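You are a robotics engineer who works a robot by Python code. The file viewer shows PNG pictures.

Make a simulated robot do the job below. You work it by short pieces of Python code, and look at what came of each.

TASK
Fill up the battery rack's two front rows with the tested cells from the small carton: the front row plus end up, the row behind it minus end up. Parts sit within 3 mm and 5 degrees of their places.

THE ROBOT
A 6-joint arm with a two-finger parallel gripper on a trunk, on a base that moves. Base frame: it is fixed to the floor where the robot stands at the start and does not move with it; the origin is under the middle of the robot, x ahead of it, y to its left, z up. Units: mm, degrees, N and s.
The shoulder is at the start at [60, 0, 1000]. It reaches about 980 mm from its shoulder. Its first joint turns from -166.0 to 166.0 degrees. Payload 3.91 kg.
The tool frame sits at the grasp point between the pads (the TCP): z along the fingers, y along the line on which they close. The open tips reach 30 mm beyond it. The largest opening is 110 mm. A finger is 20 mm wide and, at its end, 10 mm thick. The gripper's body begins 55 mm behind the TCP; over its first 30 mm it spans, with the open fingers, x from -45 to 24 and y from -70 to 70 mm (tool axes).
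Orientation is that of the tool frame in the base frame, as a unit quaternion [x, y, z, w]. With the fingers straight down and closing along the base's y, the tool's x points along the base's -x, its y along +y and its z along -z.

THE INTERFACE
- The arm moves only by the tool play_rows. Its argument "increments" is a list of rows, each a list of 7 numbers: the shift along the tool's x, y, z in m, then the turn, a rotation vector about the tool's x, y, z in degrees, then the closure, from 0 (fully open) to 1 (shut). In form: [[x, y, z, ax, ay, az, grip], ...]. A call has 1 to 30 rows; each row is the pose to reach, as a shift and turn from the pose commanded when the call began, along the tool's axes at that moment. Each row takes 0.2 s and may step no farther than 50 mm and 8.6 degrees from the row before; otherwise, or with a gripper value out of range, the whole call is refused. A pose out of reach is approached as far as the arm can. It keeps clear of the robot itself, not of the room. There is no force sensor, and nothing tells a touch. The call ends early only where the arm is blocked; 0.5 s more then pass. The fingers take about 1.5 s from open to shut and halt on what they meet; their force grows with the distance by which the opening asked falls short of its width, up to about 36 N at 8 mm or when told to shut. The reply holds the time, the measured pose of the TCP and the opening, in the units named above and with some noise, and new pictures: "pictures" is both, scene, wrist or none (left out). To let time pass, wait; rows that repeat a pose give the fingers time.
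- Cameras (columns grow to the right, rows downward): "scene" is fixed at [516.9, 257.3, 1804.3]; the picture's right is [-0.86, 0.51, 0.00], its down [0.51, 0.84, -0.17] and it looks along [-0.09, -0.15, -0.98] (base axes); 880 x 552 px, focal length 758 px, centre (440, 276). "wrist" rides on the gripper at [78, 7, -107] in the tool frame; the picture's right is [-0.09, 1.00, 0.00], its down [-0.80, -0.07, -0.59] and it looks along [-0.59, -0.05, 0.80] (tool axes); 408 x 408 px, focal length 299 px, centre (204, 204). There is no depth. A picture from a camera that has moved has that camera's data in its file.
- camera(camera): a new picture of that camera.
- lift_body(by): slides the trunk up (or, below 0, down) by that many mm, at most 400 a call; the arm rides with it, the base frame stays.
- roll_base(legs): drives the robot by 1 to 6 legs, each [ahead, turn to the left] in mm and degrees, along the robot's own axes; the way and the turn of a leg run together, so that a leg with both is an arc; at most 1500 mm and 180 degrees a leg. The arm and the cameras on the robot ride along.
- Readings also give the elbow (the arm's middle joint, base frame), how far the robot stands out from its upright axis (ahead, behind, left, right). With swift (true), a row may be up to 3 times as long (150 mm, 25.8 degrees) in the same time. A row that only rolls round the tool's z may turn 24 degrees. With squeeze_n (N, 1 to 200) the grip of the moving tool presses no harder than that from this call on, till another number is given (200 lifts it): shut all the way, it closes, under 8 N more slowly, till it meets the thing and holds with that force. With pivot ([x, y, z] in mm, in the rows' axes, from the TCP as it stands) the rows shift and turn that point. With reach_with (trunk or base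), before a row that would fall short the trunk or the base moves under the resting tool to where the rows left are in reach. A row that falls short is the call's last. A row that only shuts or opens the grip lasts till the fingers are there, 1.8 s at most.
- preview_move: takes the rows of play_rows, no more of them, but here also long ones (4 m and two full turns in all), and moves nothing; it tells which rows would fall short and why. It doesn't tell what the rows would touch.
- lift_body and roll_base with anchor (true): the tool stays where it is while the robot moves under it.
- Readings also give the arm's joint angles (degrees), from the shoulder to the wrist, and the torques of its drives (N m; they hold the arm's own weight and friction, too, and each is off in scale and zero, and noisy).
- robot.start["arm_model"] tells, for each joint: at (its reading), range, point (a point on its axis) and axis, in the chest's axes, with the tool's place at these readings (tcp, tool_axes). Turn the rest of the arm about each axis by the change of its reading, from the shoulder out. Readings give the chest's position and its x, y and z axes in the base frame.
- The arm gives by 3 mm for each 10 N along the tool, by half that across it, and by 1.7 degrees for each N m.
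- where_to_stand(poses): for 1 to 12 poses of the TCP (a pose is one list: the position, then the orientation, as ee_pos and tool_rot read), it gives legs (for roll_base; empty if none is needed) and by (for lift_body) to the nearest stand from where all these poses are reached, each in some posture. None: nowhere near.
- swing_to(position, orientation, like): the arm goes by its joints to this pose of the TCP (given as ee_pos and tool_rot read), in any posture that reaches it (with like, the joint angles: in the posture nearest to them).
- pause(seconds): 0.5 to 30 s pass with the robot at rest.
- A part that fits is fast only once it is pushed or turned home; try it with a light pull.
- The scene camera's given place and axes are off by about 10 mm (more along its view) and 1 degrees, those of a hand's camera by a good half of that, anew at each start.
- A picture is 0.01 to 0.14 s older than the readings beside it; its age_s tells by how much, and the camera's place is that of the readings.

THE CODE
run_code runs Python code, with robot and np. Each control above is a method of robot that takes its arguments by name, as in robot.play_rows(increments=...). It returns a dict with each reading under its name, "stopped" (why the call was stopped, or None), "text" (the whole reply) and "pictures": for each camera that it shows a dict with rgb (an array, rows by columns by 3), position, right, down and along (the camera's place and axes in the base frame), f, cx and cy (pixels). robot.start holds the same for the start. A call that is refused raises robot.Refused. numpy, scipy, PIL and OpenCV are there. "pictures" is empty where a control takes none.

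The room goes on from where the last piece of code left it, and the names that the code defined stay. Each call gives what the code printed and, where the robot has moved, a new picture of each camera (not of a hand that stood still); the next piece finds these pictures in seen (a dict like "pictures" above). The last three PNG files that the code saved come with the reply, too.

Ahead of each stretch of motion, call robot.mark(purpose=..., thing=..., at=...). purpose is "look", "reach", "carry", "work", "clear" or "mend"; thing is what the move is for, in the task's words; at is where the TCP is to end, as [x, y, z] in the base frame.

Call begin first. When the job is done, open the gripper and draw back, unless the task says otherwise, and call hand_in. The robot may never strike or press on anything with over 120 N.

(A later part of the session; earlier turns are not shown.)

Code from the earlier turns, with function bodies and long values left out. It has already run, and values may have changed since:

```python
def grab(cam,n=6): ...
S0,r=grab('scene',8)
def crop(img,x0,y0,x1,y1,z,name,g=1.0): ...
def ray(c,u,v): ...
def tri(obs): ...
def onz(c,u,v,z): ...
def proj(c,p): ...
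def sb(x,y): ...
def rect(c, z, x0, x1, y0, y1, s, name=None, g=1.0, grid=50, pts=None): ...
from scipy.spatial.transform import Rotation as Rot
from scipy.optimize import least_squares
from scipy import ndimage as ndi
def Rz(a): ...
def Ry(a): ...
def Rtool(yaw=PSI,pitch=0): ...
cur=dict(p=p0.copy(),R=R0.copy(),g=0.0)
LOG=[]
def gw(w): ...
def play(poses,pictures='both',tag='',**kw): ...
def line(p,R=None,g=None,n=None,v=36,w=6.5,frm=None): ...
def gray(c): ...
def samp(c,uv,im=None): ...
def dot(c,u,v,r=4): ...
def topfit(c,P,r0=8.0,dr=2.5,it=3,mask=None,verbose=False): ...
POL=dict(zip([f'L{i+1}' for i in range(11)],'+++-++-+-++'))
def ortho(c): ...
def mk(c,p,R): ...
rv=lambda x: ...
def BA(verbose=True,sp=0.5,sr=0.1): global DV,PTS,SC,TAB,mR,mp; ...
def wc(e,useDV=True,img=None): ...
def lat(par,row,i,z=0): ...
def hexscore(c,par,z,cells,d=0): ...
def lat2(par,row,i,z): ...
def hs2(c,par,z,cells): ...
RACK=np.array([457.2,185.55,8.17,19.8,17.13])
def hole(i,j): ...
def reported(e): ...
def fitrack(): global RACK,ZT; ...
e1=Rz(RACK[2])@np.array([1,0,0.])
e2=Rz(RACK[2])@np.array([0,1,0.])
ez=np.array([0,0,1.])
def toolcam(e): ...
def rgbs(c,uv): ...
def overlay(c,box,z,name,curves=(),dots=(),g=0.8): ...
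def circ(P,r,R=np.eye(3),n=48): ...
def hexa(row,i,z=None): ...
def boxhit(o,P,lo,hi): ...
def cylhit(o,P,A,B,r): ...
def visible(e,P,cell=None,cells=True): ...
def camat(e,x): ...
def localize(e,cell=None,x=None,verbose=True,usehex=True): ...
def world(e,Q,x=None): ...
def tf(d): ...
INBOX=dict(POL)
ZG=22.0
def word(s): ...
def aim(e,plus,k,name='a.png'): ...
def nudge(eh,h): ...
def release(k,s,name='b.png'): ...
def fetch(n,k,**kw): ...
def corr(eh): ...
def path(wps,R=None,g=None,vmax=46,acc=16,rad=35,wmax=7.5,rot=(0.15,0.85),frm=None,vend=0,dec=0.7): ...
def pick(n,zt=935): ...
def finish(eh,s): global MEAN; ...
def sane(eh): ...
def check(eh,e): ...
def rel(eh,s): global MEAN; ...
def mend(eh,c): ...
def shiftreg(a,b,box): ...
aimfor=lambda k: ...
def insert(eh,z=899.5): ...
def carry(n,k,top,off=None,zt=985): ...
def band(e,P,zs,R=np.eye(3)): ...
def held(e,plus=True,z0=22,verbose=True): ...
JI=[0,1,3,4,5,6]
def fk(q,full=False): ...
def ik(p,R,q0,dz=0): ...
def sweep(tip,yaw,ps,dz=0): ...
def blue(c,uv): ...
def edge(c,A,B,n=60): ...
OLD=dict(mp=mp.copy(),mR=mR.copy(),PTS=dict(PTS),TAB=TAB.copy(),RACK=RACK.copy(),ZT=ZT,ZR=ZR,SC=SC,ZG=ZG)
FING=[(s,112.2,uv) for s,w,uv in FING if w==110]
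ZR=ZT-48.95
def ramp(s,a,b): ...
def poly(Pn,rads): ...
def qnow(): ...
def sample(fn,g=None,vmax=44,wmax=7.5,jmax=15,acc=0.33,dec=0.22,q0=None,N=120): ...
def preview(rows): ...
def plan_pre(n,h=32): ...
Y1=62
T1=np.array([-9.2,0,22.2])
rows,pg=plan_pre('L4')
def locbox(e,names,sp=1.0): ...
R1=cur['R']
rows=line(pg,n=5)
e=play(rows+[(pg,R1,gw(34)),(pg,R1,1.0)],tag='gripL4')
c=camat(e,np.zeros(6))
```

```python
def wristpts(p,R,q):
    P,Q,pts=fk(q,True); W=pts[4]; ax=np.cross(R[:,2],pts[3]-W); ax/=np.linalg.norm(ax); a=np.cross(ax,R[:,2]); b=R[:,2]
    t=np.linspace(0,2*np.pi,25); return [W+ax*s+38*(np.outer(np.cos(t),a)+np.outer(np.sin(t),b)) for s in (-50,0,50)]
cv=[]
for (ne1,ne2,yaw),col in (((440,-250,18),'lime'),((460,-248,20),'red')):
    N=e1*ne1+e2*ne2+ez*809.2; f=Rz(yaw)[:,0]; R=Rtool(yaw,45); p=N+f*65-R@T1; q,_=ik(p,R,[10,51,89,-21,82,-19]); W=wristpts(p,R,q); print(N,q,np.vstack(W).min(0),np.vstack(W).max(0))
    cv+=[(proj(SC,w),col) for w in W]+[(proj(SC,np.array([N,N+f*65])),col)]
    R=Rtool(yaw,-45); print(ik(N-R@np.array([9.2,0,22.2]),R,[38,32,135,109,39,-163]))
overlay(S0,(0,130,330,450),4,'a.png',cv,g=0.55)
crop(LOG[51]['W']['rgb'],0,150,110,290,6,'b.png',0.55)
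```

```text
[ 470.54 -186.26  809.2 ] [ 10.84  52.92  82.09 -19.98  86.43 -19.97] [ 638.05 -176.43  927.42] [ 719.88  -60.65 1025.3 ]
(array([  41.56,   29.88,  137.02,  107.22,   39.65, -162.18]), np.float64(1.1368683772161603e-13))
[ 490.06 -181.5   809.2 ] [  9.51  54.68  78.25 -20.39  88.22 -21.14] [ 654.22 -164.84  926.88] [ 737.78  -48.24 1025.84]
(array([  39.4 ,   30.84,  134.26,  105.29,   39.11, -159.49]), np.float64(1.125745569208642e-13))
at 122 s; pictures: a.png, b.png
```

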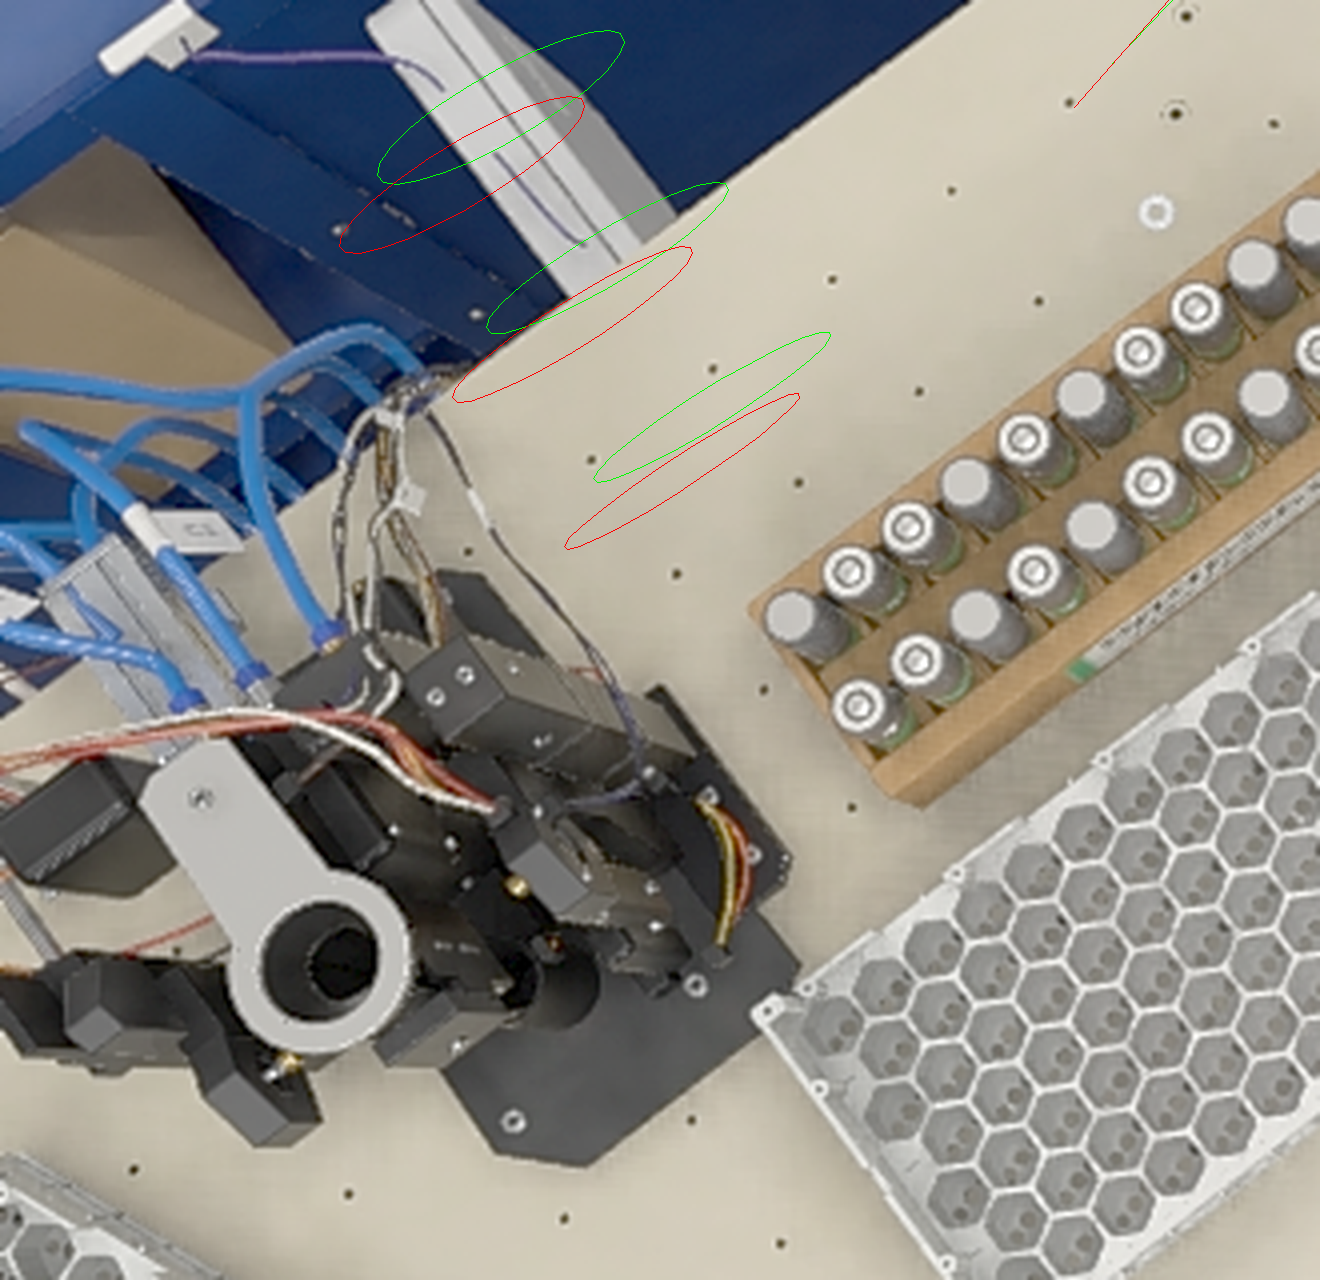

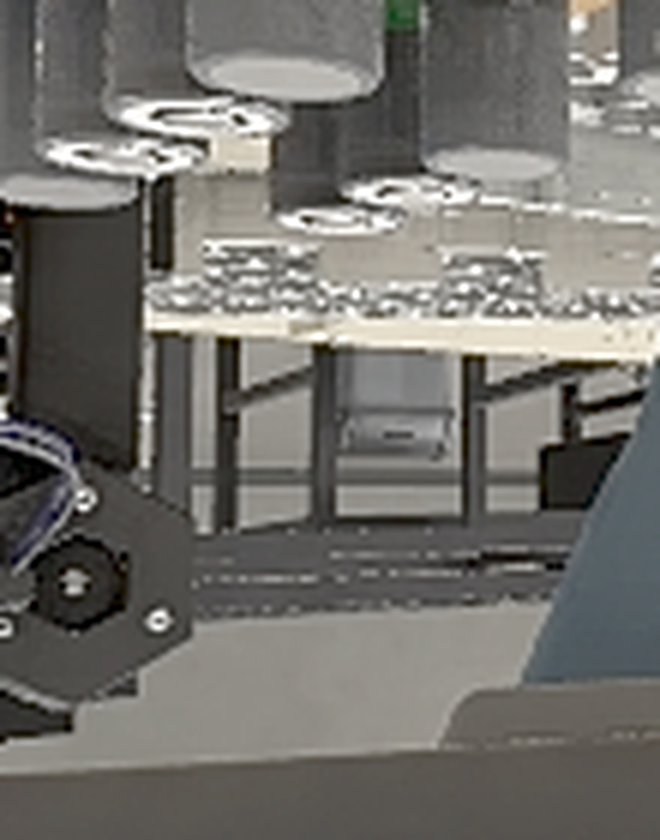

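```python
ZTAB=TAB[2]; YL=18; NE=e1*443+e2*-250+ez*(ZTAB+9.1); fw=Rz(YL)[:,0]; FE=NE+fw*65
def plan_lay(n,T,h=9):
    P0=cur['p']+cur['R']@T; f=poly([P0,P0+ez*88,[FE[0],FE[1],P0[2]+78],FE+ez*h],[22,45])
    def fn(s):
        R=Rtool(Y1+(YL-Y1)*ramp(s,.3,.85),-45+90*ramp(s,.17,.88)); return f(s)-R@T,R
    return sample(fn)
rows=plan_lay('L4',T1); preview(rows)
A1=np.array([1,0,1])/np.sqrt(2)
for p,R,g in rows: print(p+R@T1,p+R@(T1+65*A1),'cam',p+R@mp)
```

```text
rows 20 joints min [  11.   17.   81.  -20.   48. -141.] max [ 23.  52. 122.  68.  91. -20.] end [ 11.  52.  81. -20.  88. -20.] min|j6| 48.0
every row is in reach
[544.03 -21.25 875.05] [544.03 -21.25 810.05] cam [ 457.48 -152.72  902.13]
[544.03 -21.25 896.04] [544.03 -21.25 831.04] cam [ 457.48 -152.72  923.11]
[544.03 -21.25 930.11] [543.52 -22.21 865.11] cam [ 457.7  -152.3   959.79]
[543.12 -36.28 951.1 ] [538.77 -44.47 886.76] cam [ 459.14 -162.92 1000.25]
[541.96 -55.6  953.25] [533.53 -70.6  890.56] cam [ 458.65 -173.92 1020.84]
[541.01 -71.46 952.47] [527.97 -92.23 892.27] cam [ 456.83 -177.93 1036.65]
[540.16 -85.54 951.49] [ 522.05 -111.04  894.51] cam [ 456.17 -178.42 1050.63]
[539.37 -98.61 950.47] [ 515.82 -127.77  897.37] cam [ 457.3  -176.84 1062.96]
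[ 538.62 -111.07  948.93] [ 509.4  -142.79  900.3 ] cam [ 460.54 -174.13 1073.17]
[ 537.9  -123.09  946.43] [ 502.94 -156.25  902.8 ] cam [ 466.04 -171.   1080.77]
[ 537.19 -134.76  942.68] [ 496.61 -168.27  904.53] cam [ 473.82 -168.03 1085.46]
[ 536.52 -145.89  937.04] [ 490.61 -178.69  904.78] cam [ 483.82 -165.48 1086.53]
[ 535.93 -155.84  928.71] [ 485.14 -186.96  902.7 ] cam [ 495.92 -163.12 1083.16]
[ 535.49 -162.99  916.79] [ 480.47 -191.59  897.31] cam [ 509.98 -159.69 1074.41]
[ 535.33 -165.73  901.34] [ 476.86 -191.14  888.67] cam [ 525.81 -153.85 1060.32]
[ 535.33 -165.76  882.6 ] [ 474.44 -187.72  876.7 ] cam [ 542.32 -147.61 1041.12]
[ 535.33 -165.76  859.87] [ 473.51 -185.84  859.52] cam [ 555.73 -143.68 1016.72]
[ 535.33 -165.76  836.96] [ 473.51 -185.84  836.96] cam [ 556.53 -143.41  993.67]
[ 535.33 -165.76  822.99] [ 473.51 -185.84  822.99] cam [ 556.53 -143.41  979.7 ]
[ 535.33 -165.76  818.19] [ 473.51 -185.84  818.19] cam [ 556.53 -143.41  974.9 ]
at 122 s; pictures: scene, wrist
```

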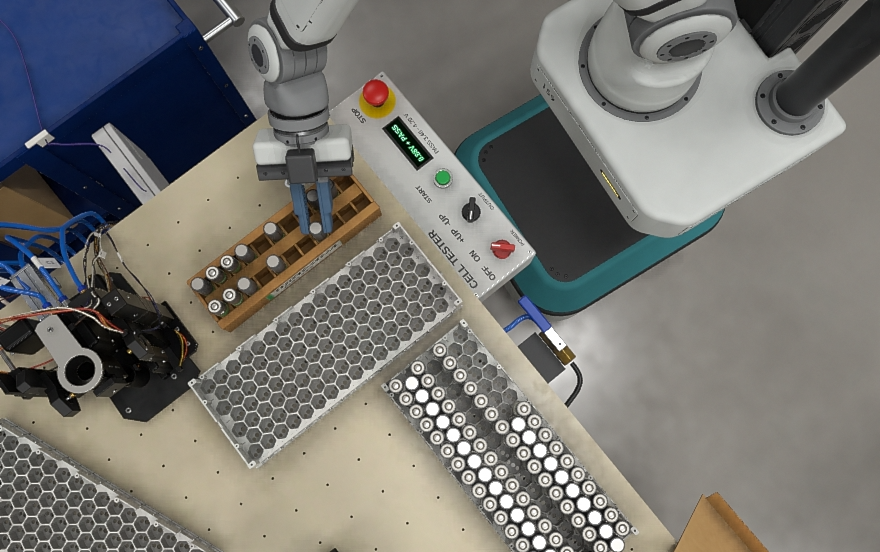

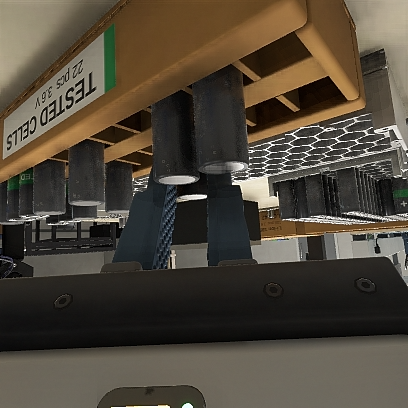

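```python
robot.mark(purpose='carry',thing='minus-up cell to the bare table, to turn it over',at=list(map(float,rows[-1][0]-ez*9)))
e=play(rows,tag='overtable'); e['W'],_=grab('wrist',6); e['S'],_=grab('scene',4); print(e['r']['joint angles'],e['r']['joint torques'])
def frame(a):
    a=a/np.linalg.norm(a); y=np.array([0,1.,0]); y=y-a*(a@y); y/=np.linalg.norm(y); return np.stack([np.cross(y,a),y,a],1)
def cellcurves(c,T,a,col='red',L=65,Rw=np.eye(3),pw=np.zeros(3)):
    F=frame(a); return [(proj(c,pw+circ(T+a*l,9.1,F)@Rw.T),col) for l in (0,L)]
ct=toolcam(e); c=camat(e,np.zeros(6))
overlay(ct,(60,0,340,280),4,'a.png',cellcurves(ct,T1,A1),[(proj(c,np.array([hole(i,j) for i in range(-1,3) for j in range(0,2)])),'cyan')])
overlay(e['S'],(140,60,380,260),5,'b.png',cellcurves(SC,T1,A1,Rw=e['R'],pw=e['p']))
```

```text
53 overtable t 126.4 cmd [ 544.07 -162.92  840.39] err [ 0.53 -0.38 -1.09] rot [-0.06  0.12 -0.05] w 17.3 chest [0.6, -0.1, 1000.8]
[10.8, 52.5, 0.0, 81.2, -19.8, 87.7, -20.3] [0.31, -25.61, -0.55, -6.12, -0.24, 0.86, -0.02]
at 126 s; pictures: scene, wrist, a.png, b.png
```

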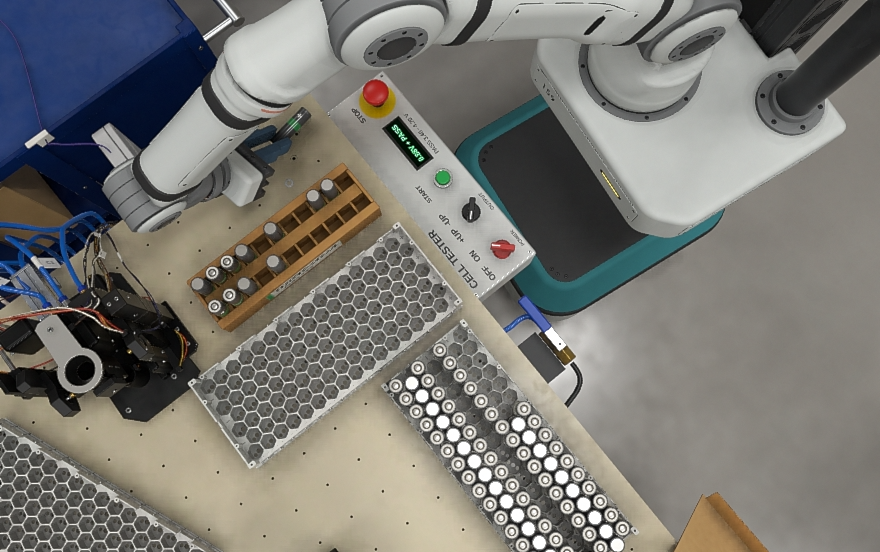

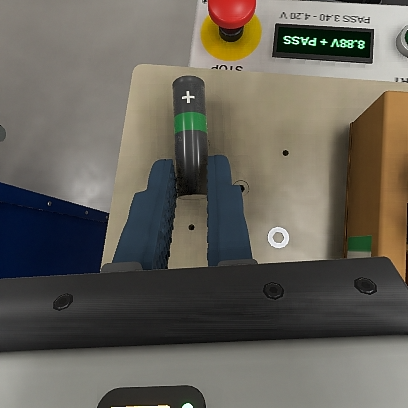

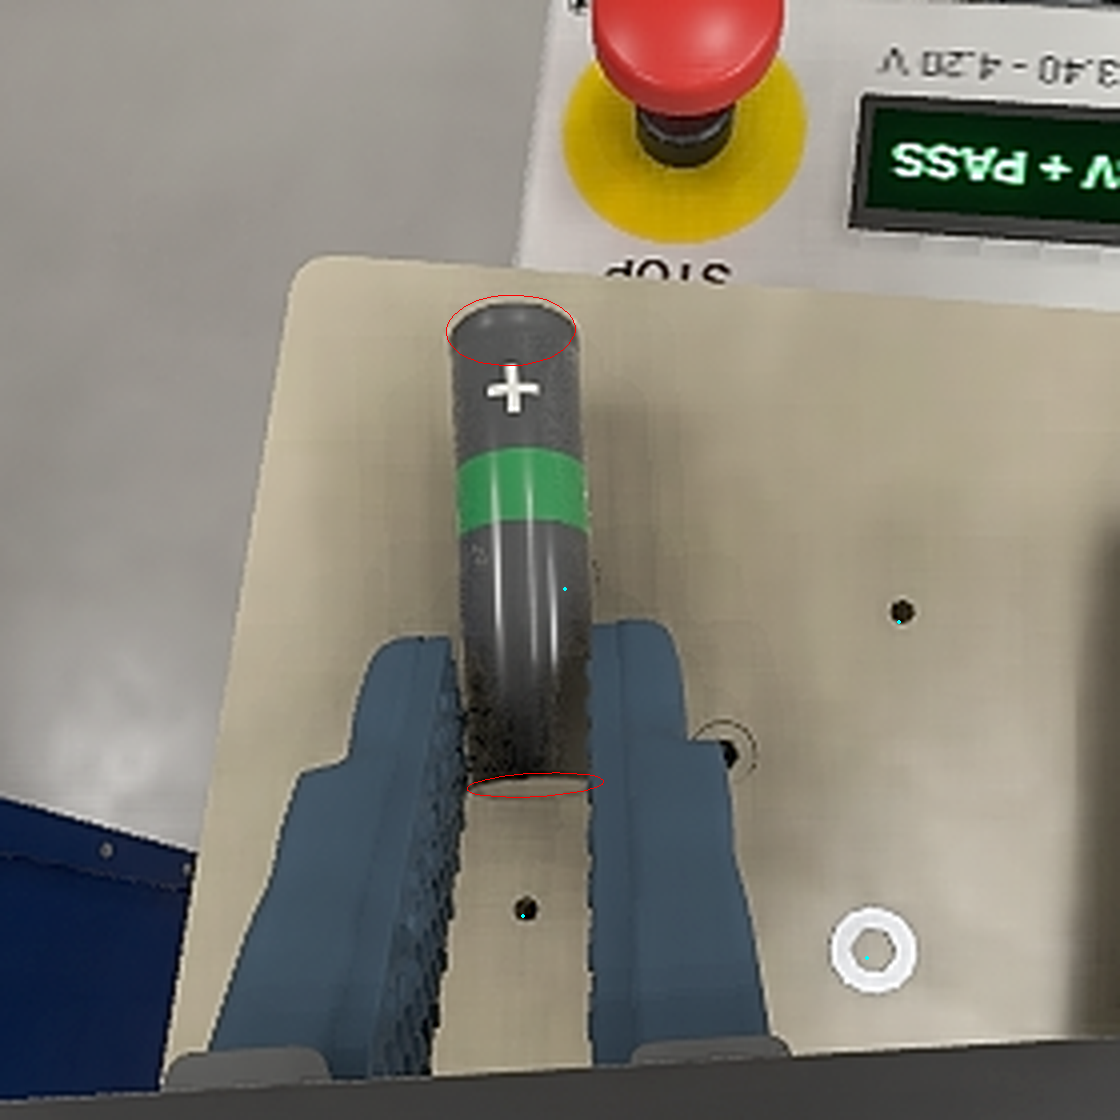

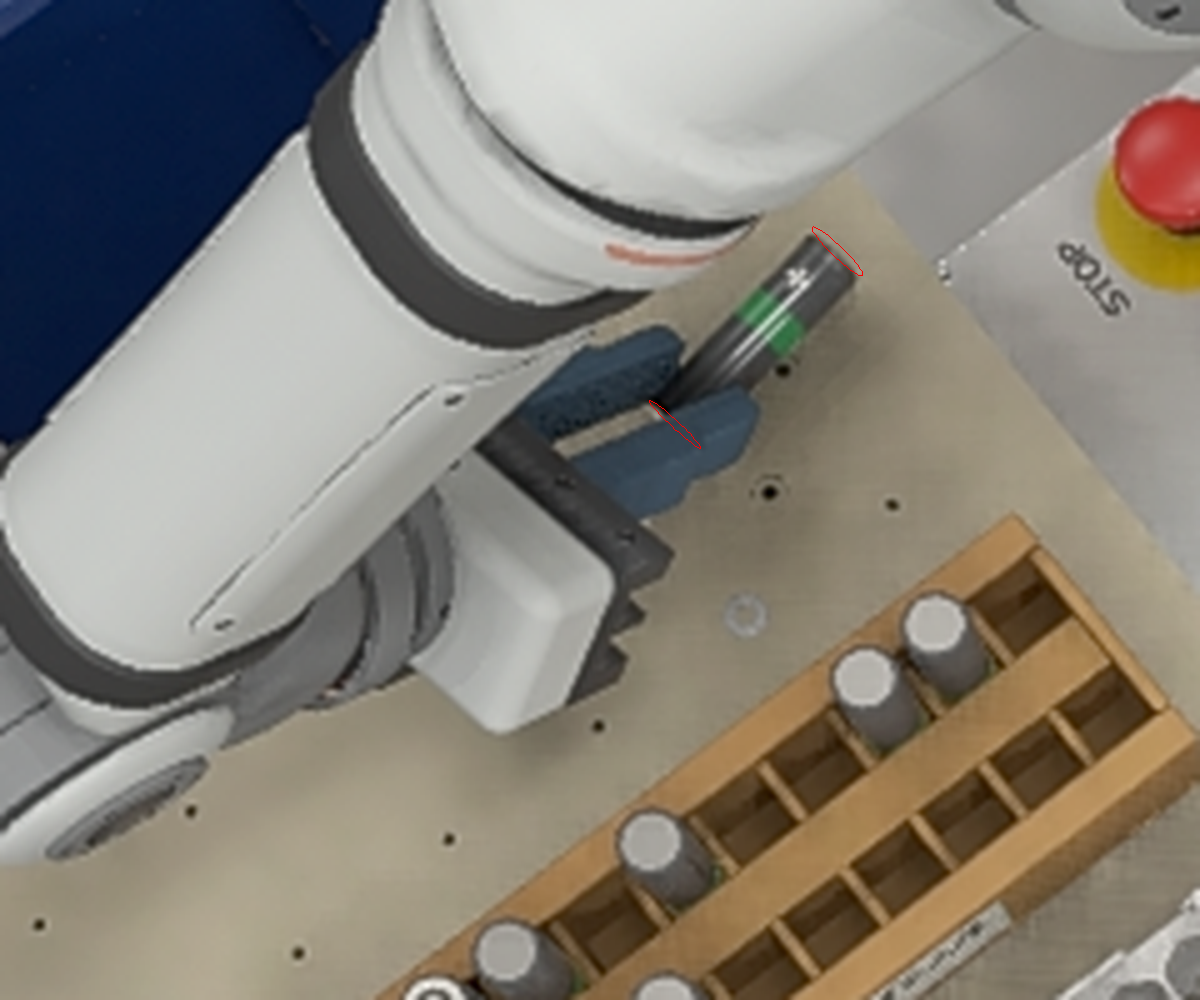

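```python
e=play(line(cur['p']-ez*9,n=4),tag='ontable'); e['W'],_=grab('wrist',4); print(e['r']['joint torques'])
c=camat(e,np.zeros(6)); ct=toolcam(e)
overlay(ct,(110,50,310,260),5,'a.png',cellcurves(ct,T1,A1),[(proj(c,np.array([hole(i,j) for i in range(-1,3) for j in range(0,2)])),'cyan')])
```

```text
54 ontable t 127.3 cmd [ 544.07 -162.92  831.39] err [0.93 0.22 0.61] rot [-0.06  0.12 -0.05] w 17.3 chest [0.7, 0.0, 1000.8]
[-0.11, -25.17, -0.55, -5.99, -0.23, 0.84, 0.06]
at 127 s; pictures: scene, wrist, a.png
```

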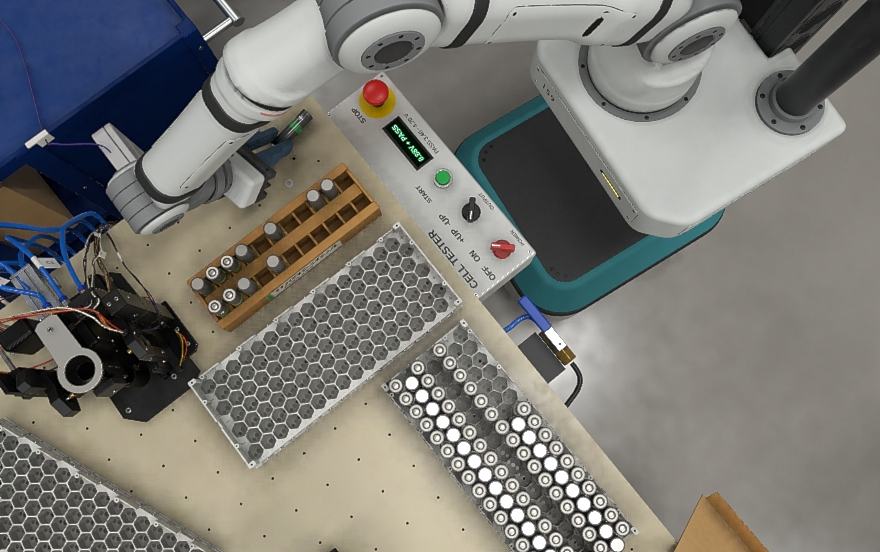

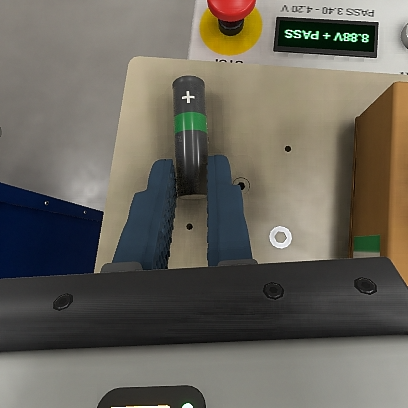

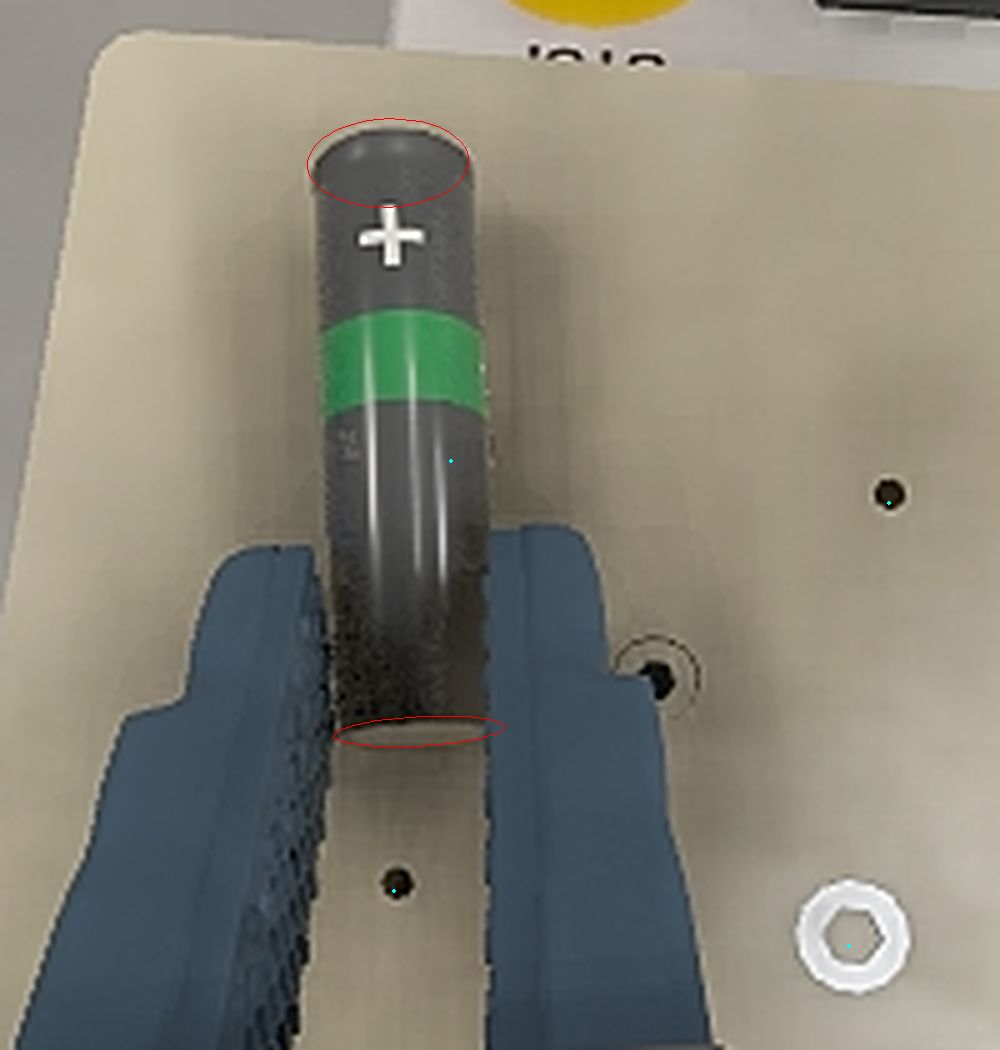

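```python
p=cur['p']-ez*0.8; R=cur['R']
robot.mark(purpose='clear',thing='cell laid on the table',at=list(map(float,p)))
e=play([(p,R,1.0),(p,R,gw(30))],tag='letgo'); e['W'],_=grab('wrist',4); print(e['r']['joint torques'])
c=camat(e,np.zeros(6)); ct=toolcam(e)
overlay(ct,(110,50,310,260),5,'a.png',cellcurves(ct,T1,A1),[(proj(c,np.array([hole(i,j) for i in range(-1,3) for j in range(0,2)])),'cyan')])
```

```text
55 letgo t 128.0 cmd [ 544.07 -162.92  830.59] err [ 0.13  0.62 -0.19] rot [-0.06  0.12 -0.05] w 29.8 chest [0.6, 0.0, 1000.7]
[0.22, -25.15, -0.57, -5.92, -0.23, 0.82, 0.03]
at 128 s; pictures: scene, wrist, a.png
```

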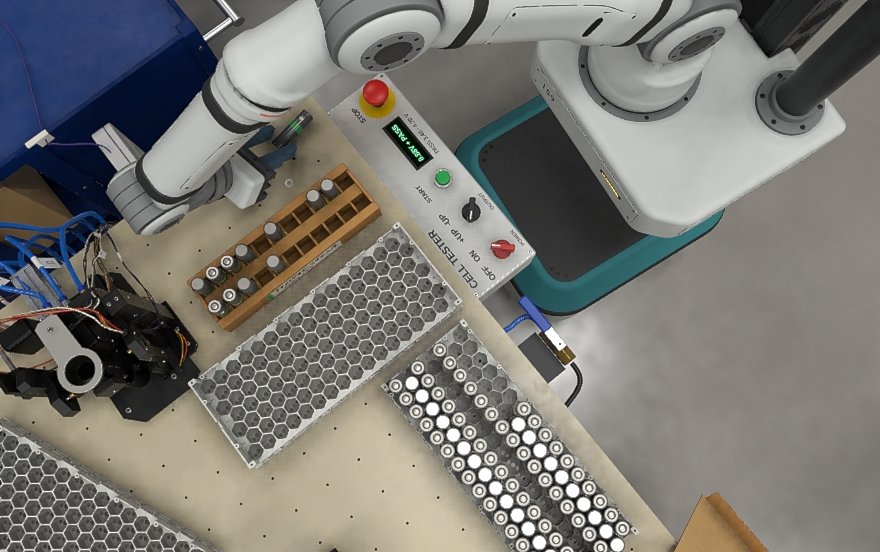

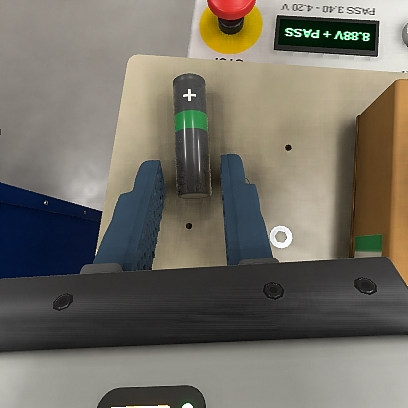

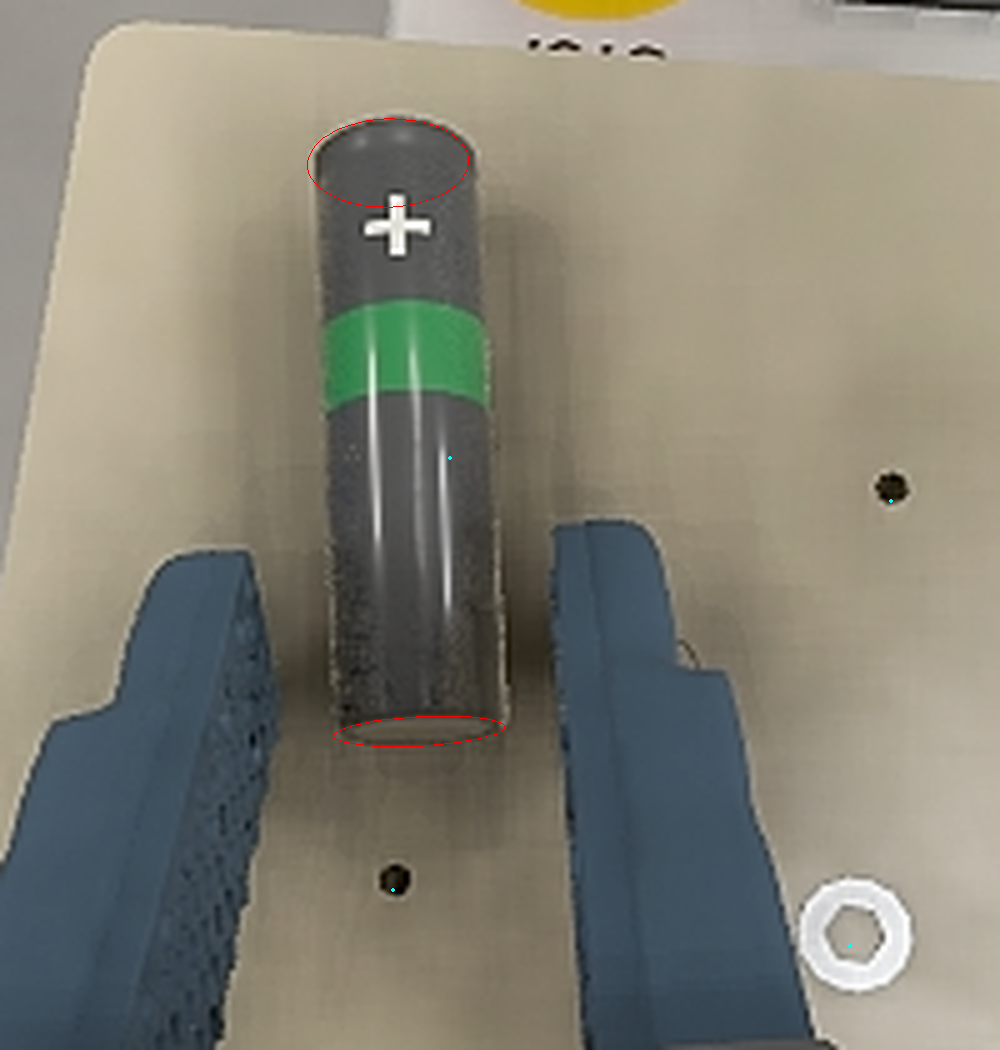

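```python
def lochole(e,ijs,sp=1.0):
    c=camat(e,np.zeros(6)); ob=[(hole(*ij),dot(c,*dot(c,*proj(c,hole(*ij)),6),5)) for ij in ijs]
    f=least_squares(lambda x:np.r_[np.ravel([proj(camat(e,x),P)-uv for P,uv in ob])/0.3,x[:3]/sp,x[3:]/0.2],np.zeros(6)); e['x']=f.x; print(' pose err',f.x,(f.fun[:-6]*.3)); return f.x
def lying(e,N0,yaw0):
    """fit a cell lying on the table: near end N, heading"""
    c=camat(e,e['x']); par=np.r_[N0[:2],yaw0]
    def model(par):
        f=Rz(par[2])[:,0]; l=Rz(par[2])[:,1]; N=np.r_[par[:2],ZTAB+9.1]; pts=[];nr=[]
        for s in np.linspace(4,48,12):
            C=N+f*s; v=c['position']-C; v-=f*(v@f); d=np.linalg.norm(v); v/=d; t=np.cross(f,v); ca=9.1/d
            for sg in(1,-1): n=v*ca+sg*t*np.sqrt(1-ca*ca); pts.append(C+9.1*n); nr.append(n)
        for a in np.radians(np.linspace(-45,45,9)): pts.append(N+f*0.4+9.0*(ez*np.cos(a)+l*np.sin(a))); nr.append(-f)
        return np.array(pts),np.array(nr)
    for dr in (2.5,1.2):
        P,n=model(par); ds=np.arange(-dr,dr,.05); I=samp(c,proj(c,P[:,None]+n[:,None]*ds[None,:,None]))
        j=ndi.gaussian_filter1d(I,6,axis=1,order=1,mode='nearest').argmax(1); uv=proj(c,P+n*ds[j][:,None]); nn=proj(c,P+n)-proj(c,P); nn/=np.linalg.norm(nn,axis=1)[:,None]
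        f=least_squares(lambda x:((proj(c,model(x)[0])-uv)*nn).sum(1),par,loss='soft_l1',f_scale=.3); par=f.x
    print(' lying',par,'vs',N0[:2],yaw0,'res',f.fun.std().round(2)); return np.r_[par[:2],ZTAB+9.1],par[2]
e=LOG[-1]; lochole(e,[(-1,1),(0,0)]); N,yaw=lying(e,NE+fw*1.2,YL)
T2=np.array([8.9,0,22.5]); A2=np.array([-1,0,1])/np.sqrt(2)
def plan_swing(N,yaw,h=5):
    R2=Rtool(yaw,-45); p2=N-R2@T2; tip=np.array([0,0,30.]); a=cur['p']+cur['R']@tip; b=p2+R2@tip+ez*h
    def fn(s):
        R=Rtool(YL+(yaw-YL)*s,45-90*ramp(s,0.03,1)); t=a+(b-a)*ramp(s,0,1); t[2]+=5.5*min(1,s/0.12,(1-s)/0.15); return t-R@tip,R
    return sample(fn,gw(38)),p2
rows,p2=plan_swing(N,yaw); preview(rows)
print(np.array([min((p+R@np.array([x,0,30]))[2] for x in(10,-10))-ZTAB for p,R,g in rows]),min((p2+rows[-1][1]@np.array([x,0,30]))[2] for x in(10,-10))-ZTAB)
```

```text
pose err [ 1.06 -0.09 -0.51 -0.03 -0.06 -0.25] [ 0.12  0.24 -0.13 -0.18]
 lying [ 474.57 -184.72   17.32] vs [ 474.65 -185.47] 18 res 0.42
rows 19 joints min [  11.   25.   81.  -20.   20. -161.] max [ 41.  53. 137. 108.  87. -20.] end [  41.   29.  137.  108.   39. -161.] min|j6| 20.0
every row is in reach
[ 4.69  8.51  9.83 11.38 13.   14.67 16.37 17.67 16.89 16.28 15.83 15.46 15.11 14.74 14.35 13.11 10.71  8.81  8.02] 3.018881681795733
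at 128 s; pictures: scene, wrist
```

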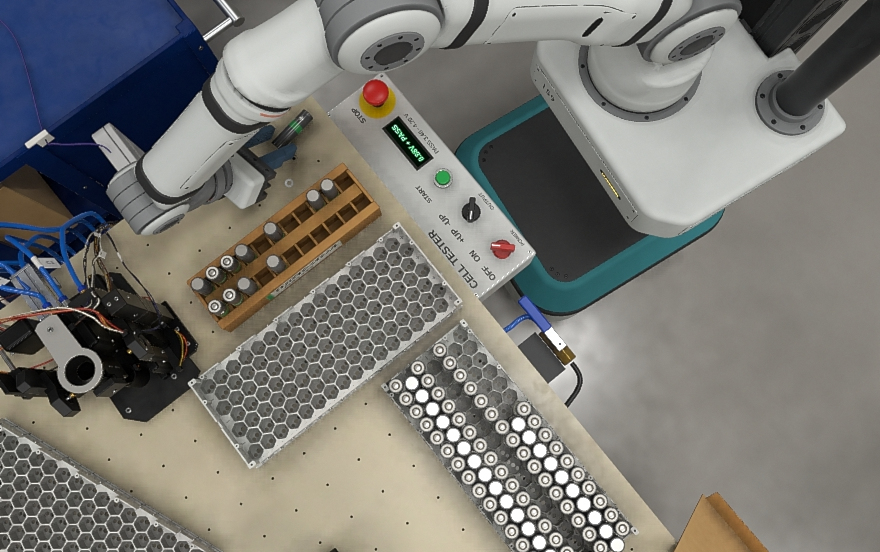

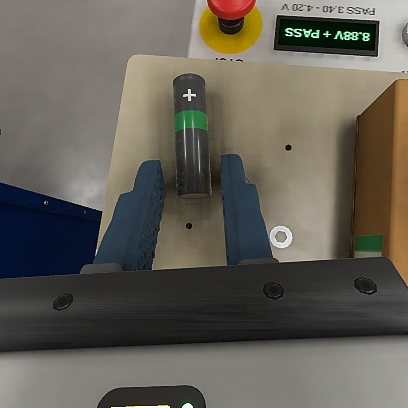

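```python
robot.mark(purpose='reach',thing='plus end of the cell lying on the table',at=list(map(float,p2)))
e=play(rows,tag='preregrip'); e['W'],_=grab('wrist',8); e['S'],_=grab('scene',6); print(e['r']['joint angles'],e['r']['joint torques'])
c=camat(e,np.zeros(6)); f=Rz(yaw)[:,0]; F=np.stack([Rz(yaw)[:,1],ez,f],1)
cv=[(proj(c,circ(N+f*l,9.1,F)),'red') for l in (0,65)]+[(proj(c,circ(PTS[n],7.3)),'cyan') for n in INBOX]
overlay(c,(0,0,408,280),3.5,'a.png',cv,g=0.6)
overlay(e['S'],(220,30,400,200),5,'b.png',[(proj(SC,circ(N+f*l,9.1,F)),'red') for l in (0,65)])
```

```text
56 preregrip t 132.1 cmd [ 465.39 -187.58  836.39] err [0.91 0.58 0.01] rot [-0.06  0.27 -0.14] w 38.0 chest [0.6, -0.1, 1000.8]
[40.6, 29.0, 0.0, 137.0, 107.9, 38.8, -160.8] [0.33, -15.91, -0.63, -3.86, 0.07, 0.84, 0.06]
at 132 s; pictures: scene, wrist, a.png, b.png
```

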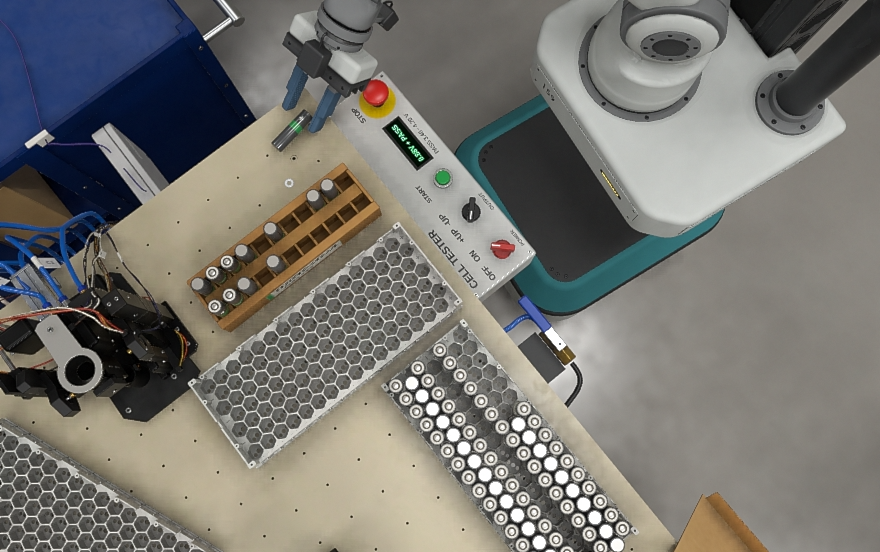

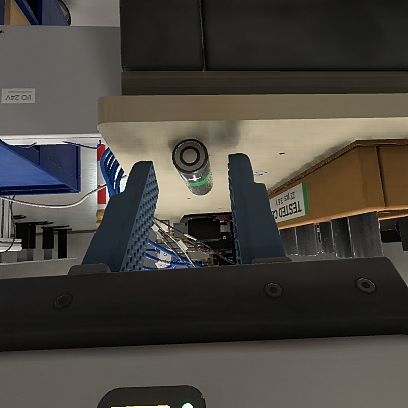

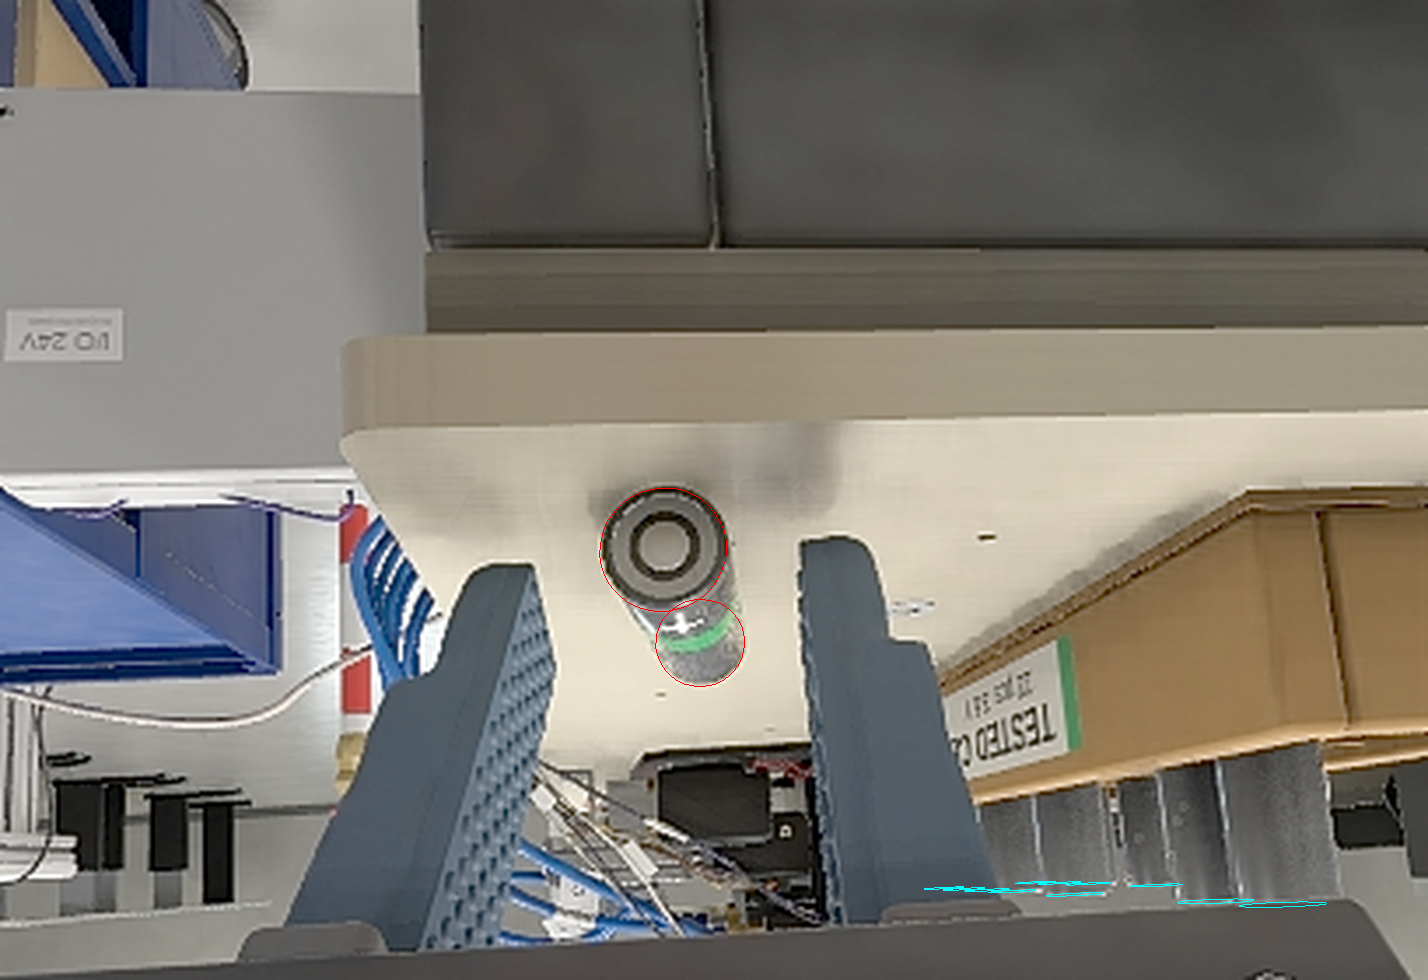

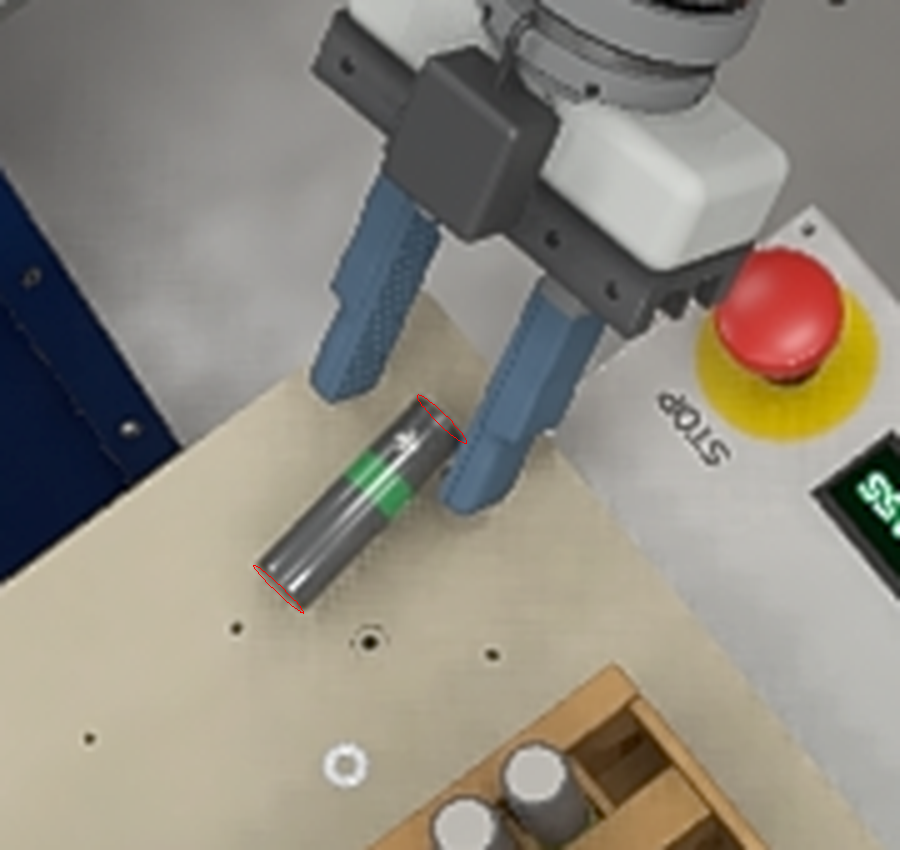

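```python
def axial(Sx,N,yaw):
    c=mk(Sx,SC['position'],ortho(SC)); f=Rz(yaw)[:,0]; l=Rz(yaw)[:,1]; s=np.arange(-6,72,0.1)
    v=c['position']-N; v-=f*(v@f); v/=np.linalg.norm(v)
    I=np.mean([samp(c,proj(c,N+f*s[:,None]+ (v*np.cos(a)+np.cross(f,v)*np.sin(a))*8.5)) for a in np.linspace(-.7,.7,7)],0); G=ndi.gaussian_filter1d(I,8,order=1,mode='nearest')
    a=s[:120][G[:120].argmin()]; b=s[-130:][G[-130:].argmax()]; print(' ends',a,b); return a,b
a_,b_=axial(LOG[-1]['S'],N,yaw); N=N+Rz(yaw)[:,0]*((a_+b_)/2-32.5)
R2=cur['R']; p2=N-R2@T2
e=play(line(p2,n=3)+[(p2,R2,gw(38)),(p2,R2,1.0)],tag='regrip'); e['W'],_=grab('wrist',8); e['S'],_=grab('scene',6); print(e['r']['joint torques'])
ct=toolcam(e)
overlay(ct,(130,110,260,240),8,'a.png',cellcurves(ct,T2,A2),g=0.6)
```

```text
ends -0.10000000000002096 66.19999999999975
57 regrip t 133.6 cmd [ 465.92 -187.42  831.39] err [-0.22  0.62 -0.99] rot [-0.04  0.16 -0.15] w 17.1 chest [0.5, 0.0, 1000.7]
[0.03, -16.05, -0.64, -3.35, 0.19, 0.87, 0.01]
at 134 s; pictures: scene, wrist, a.png
```

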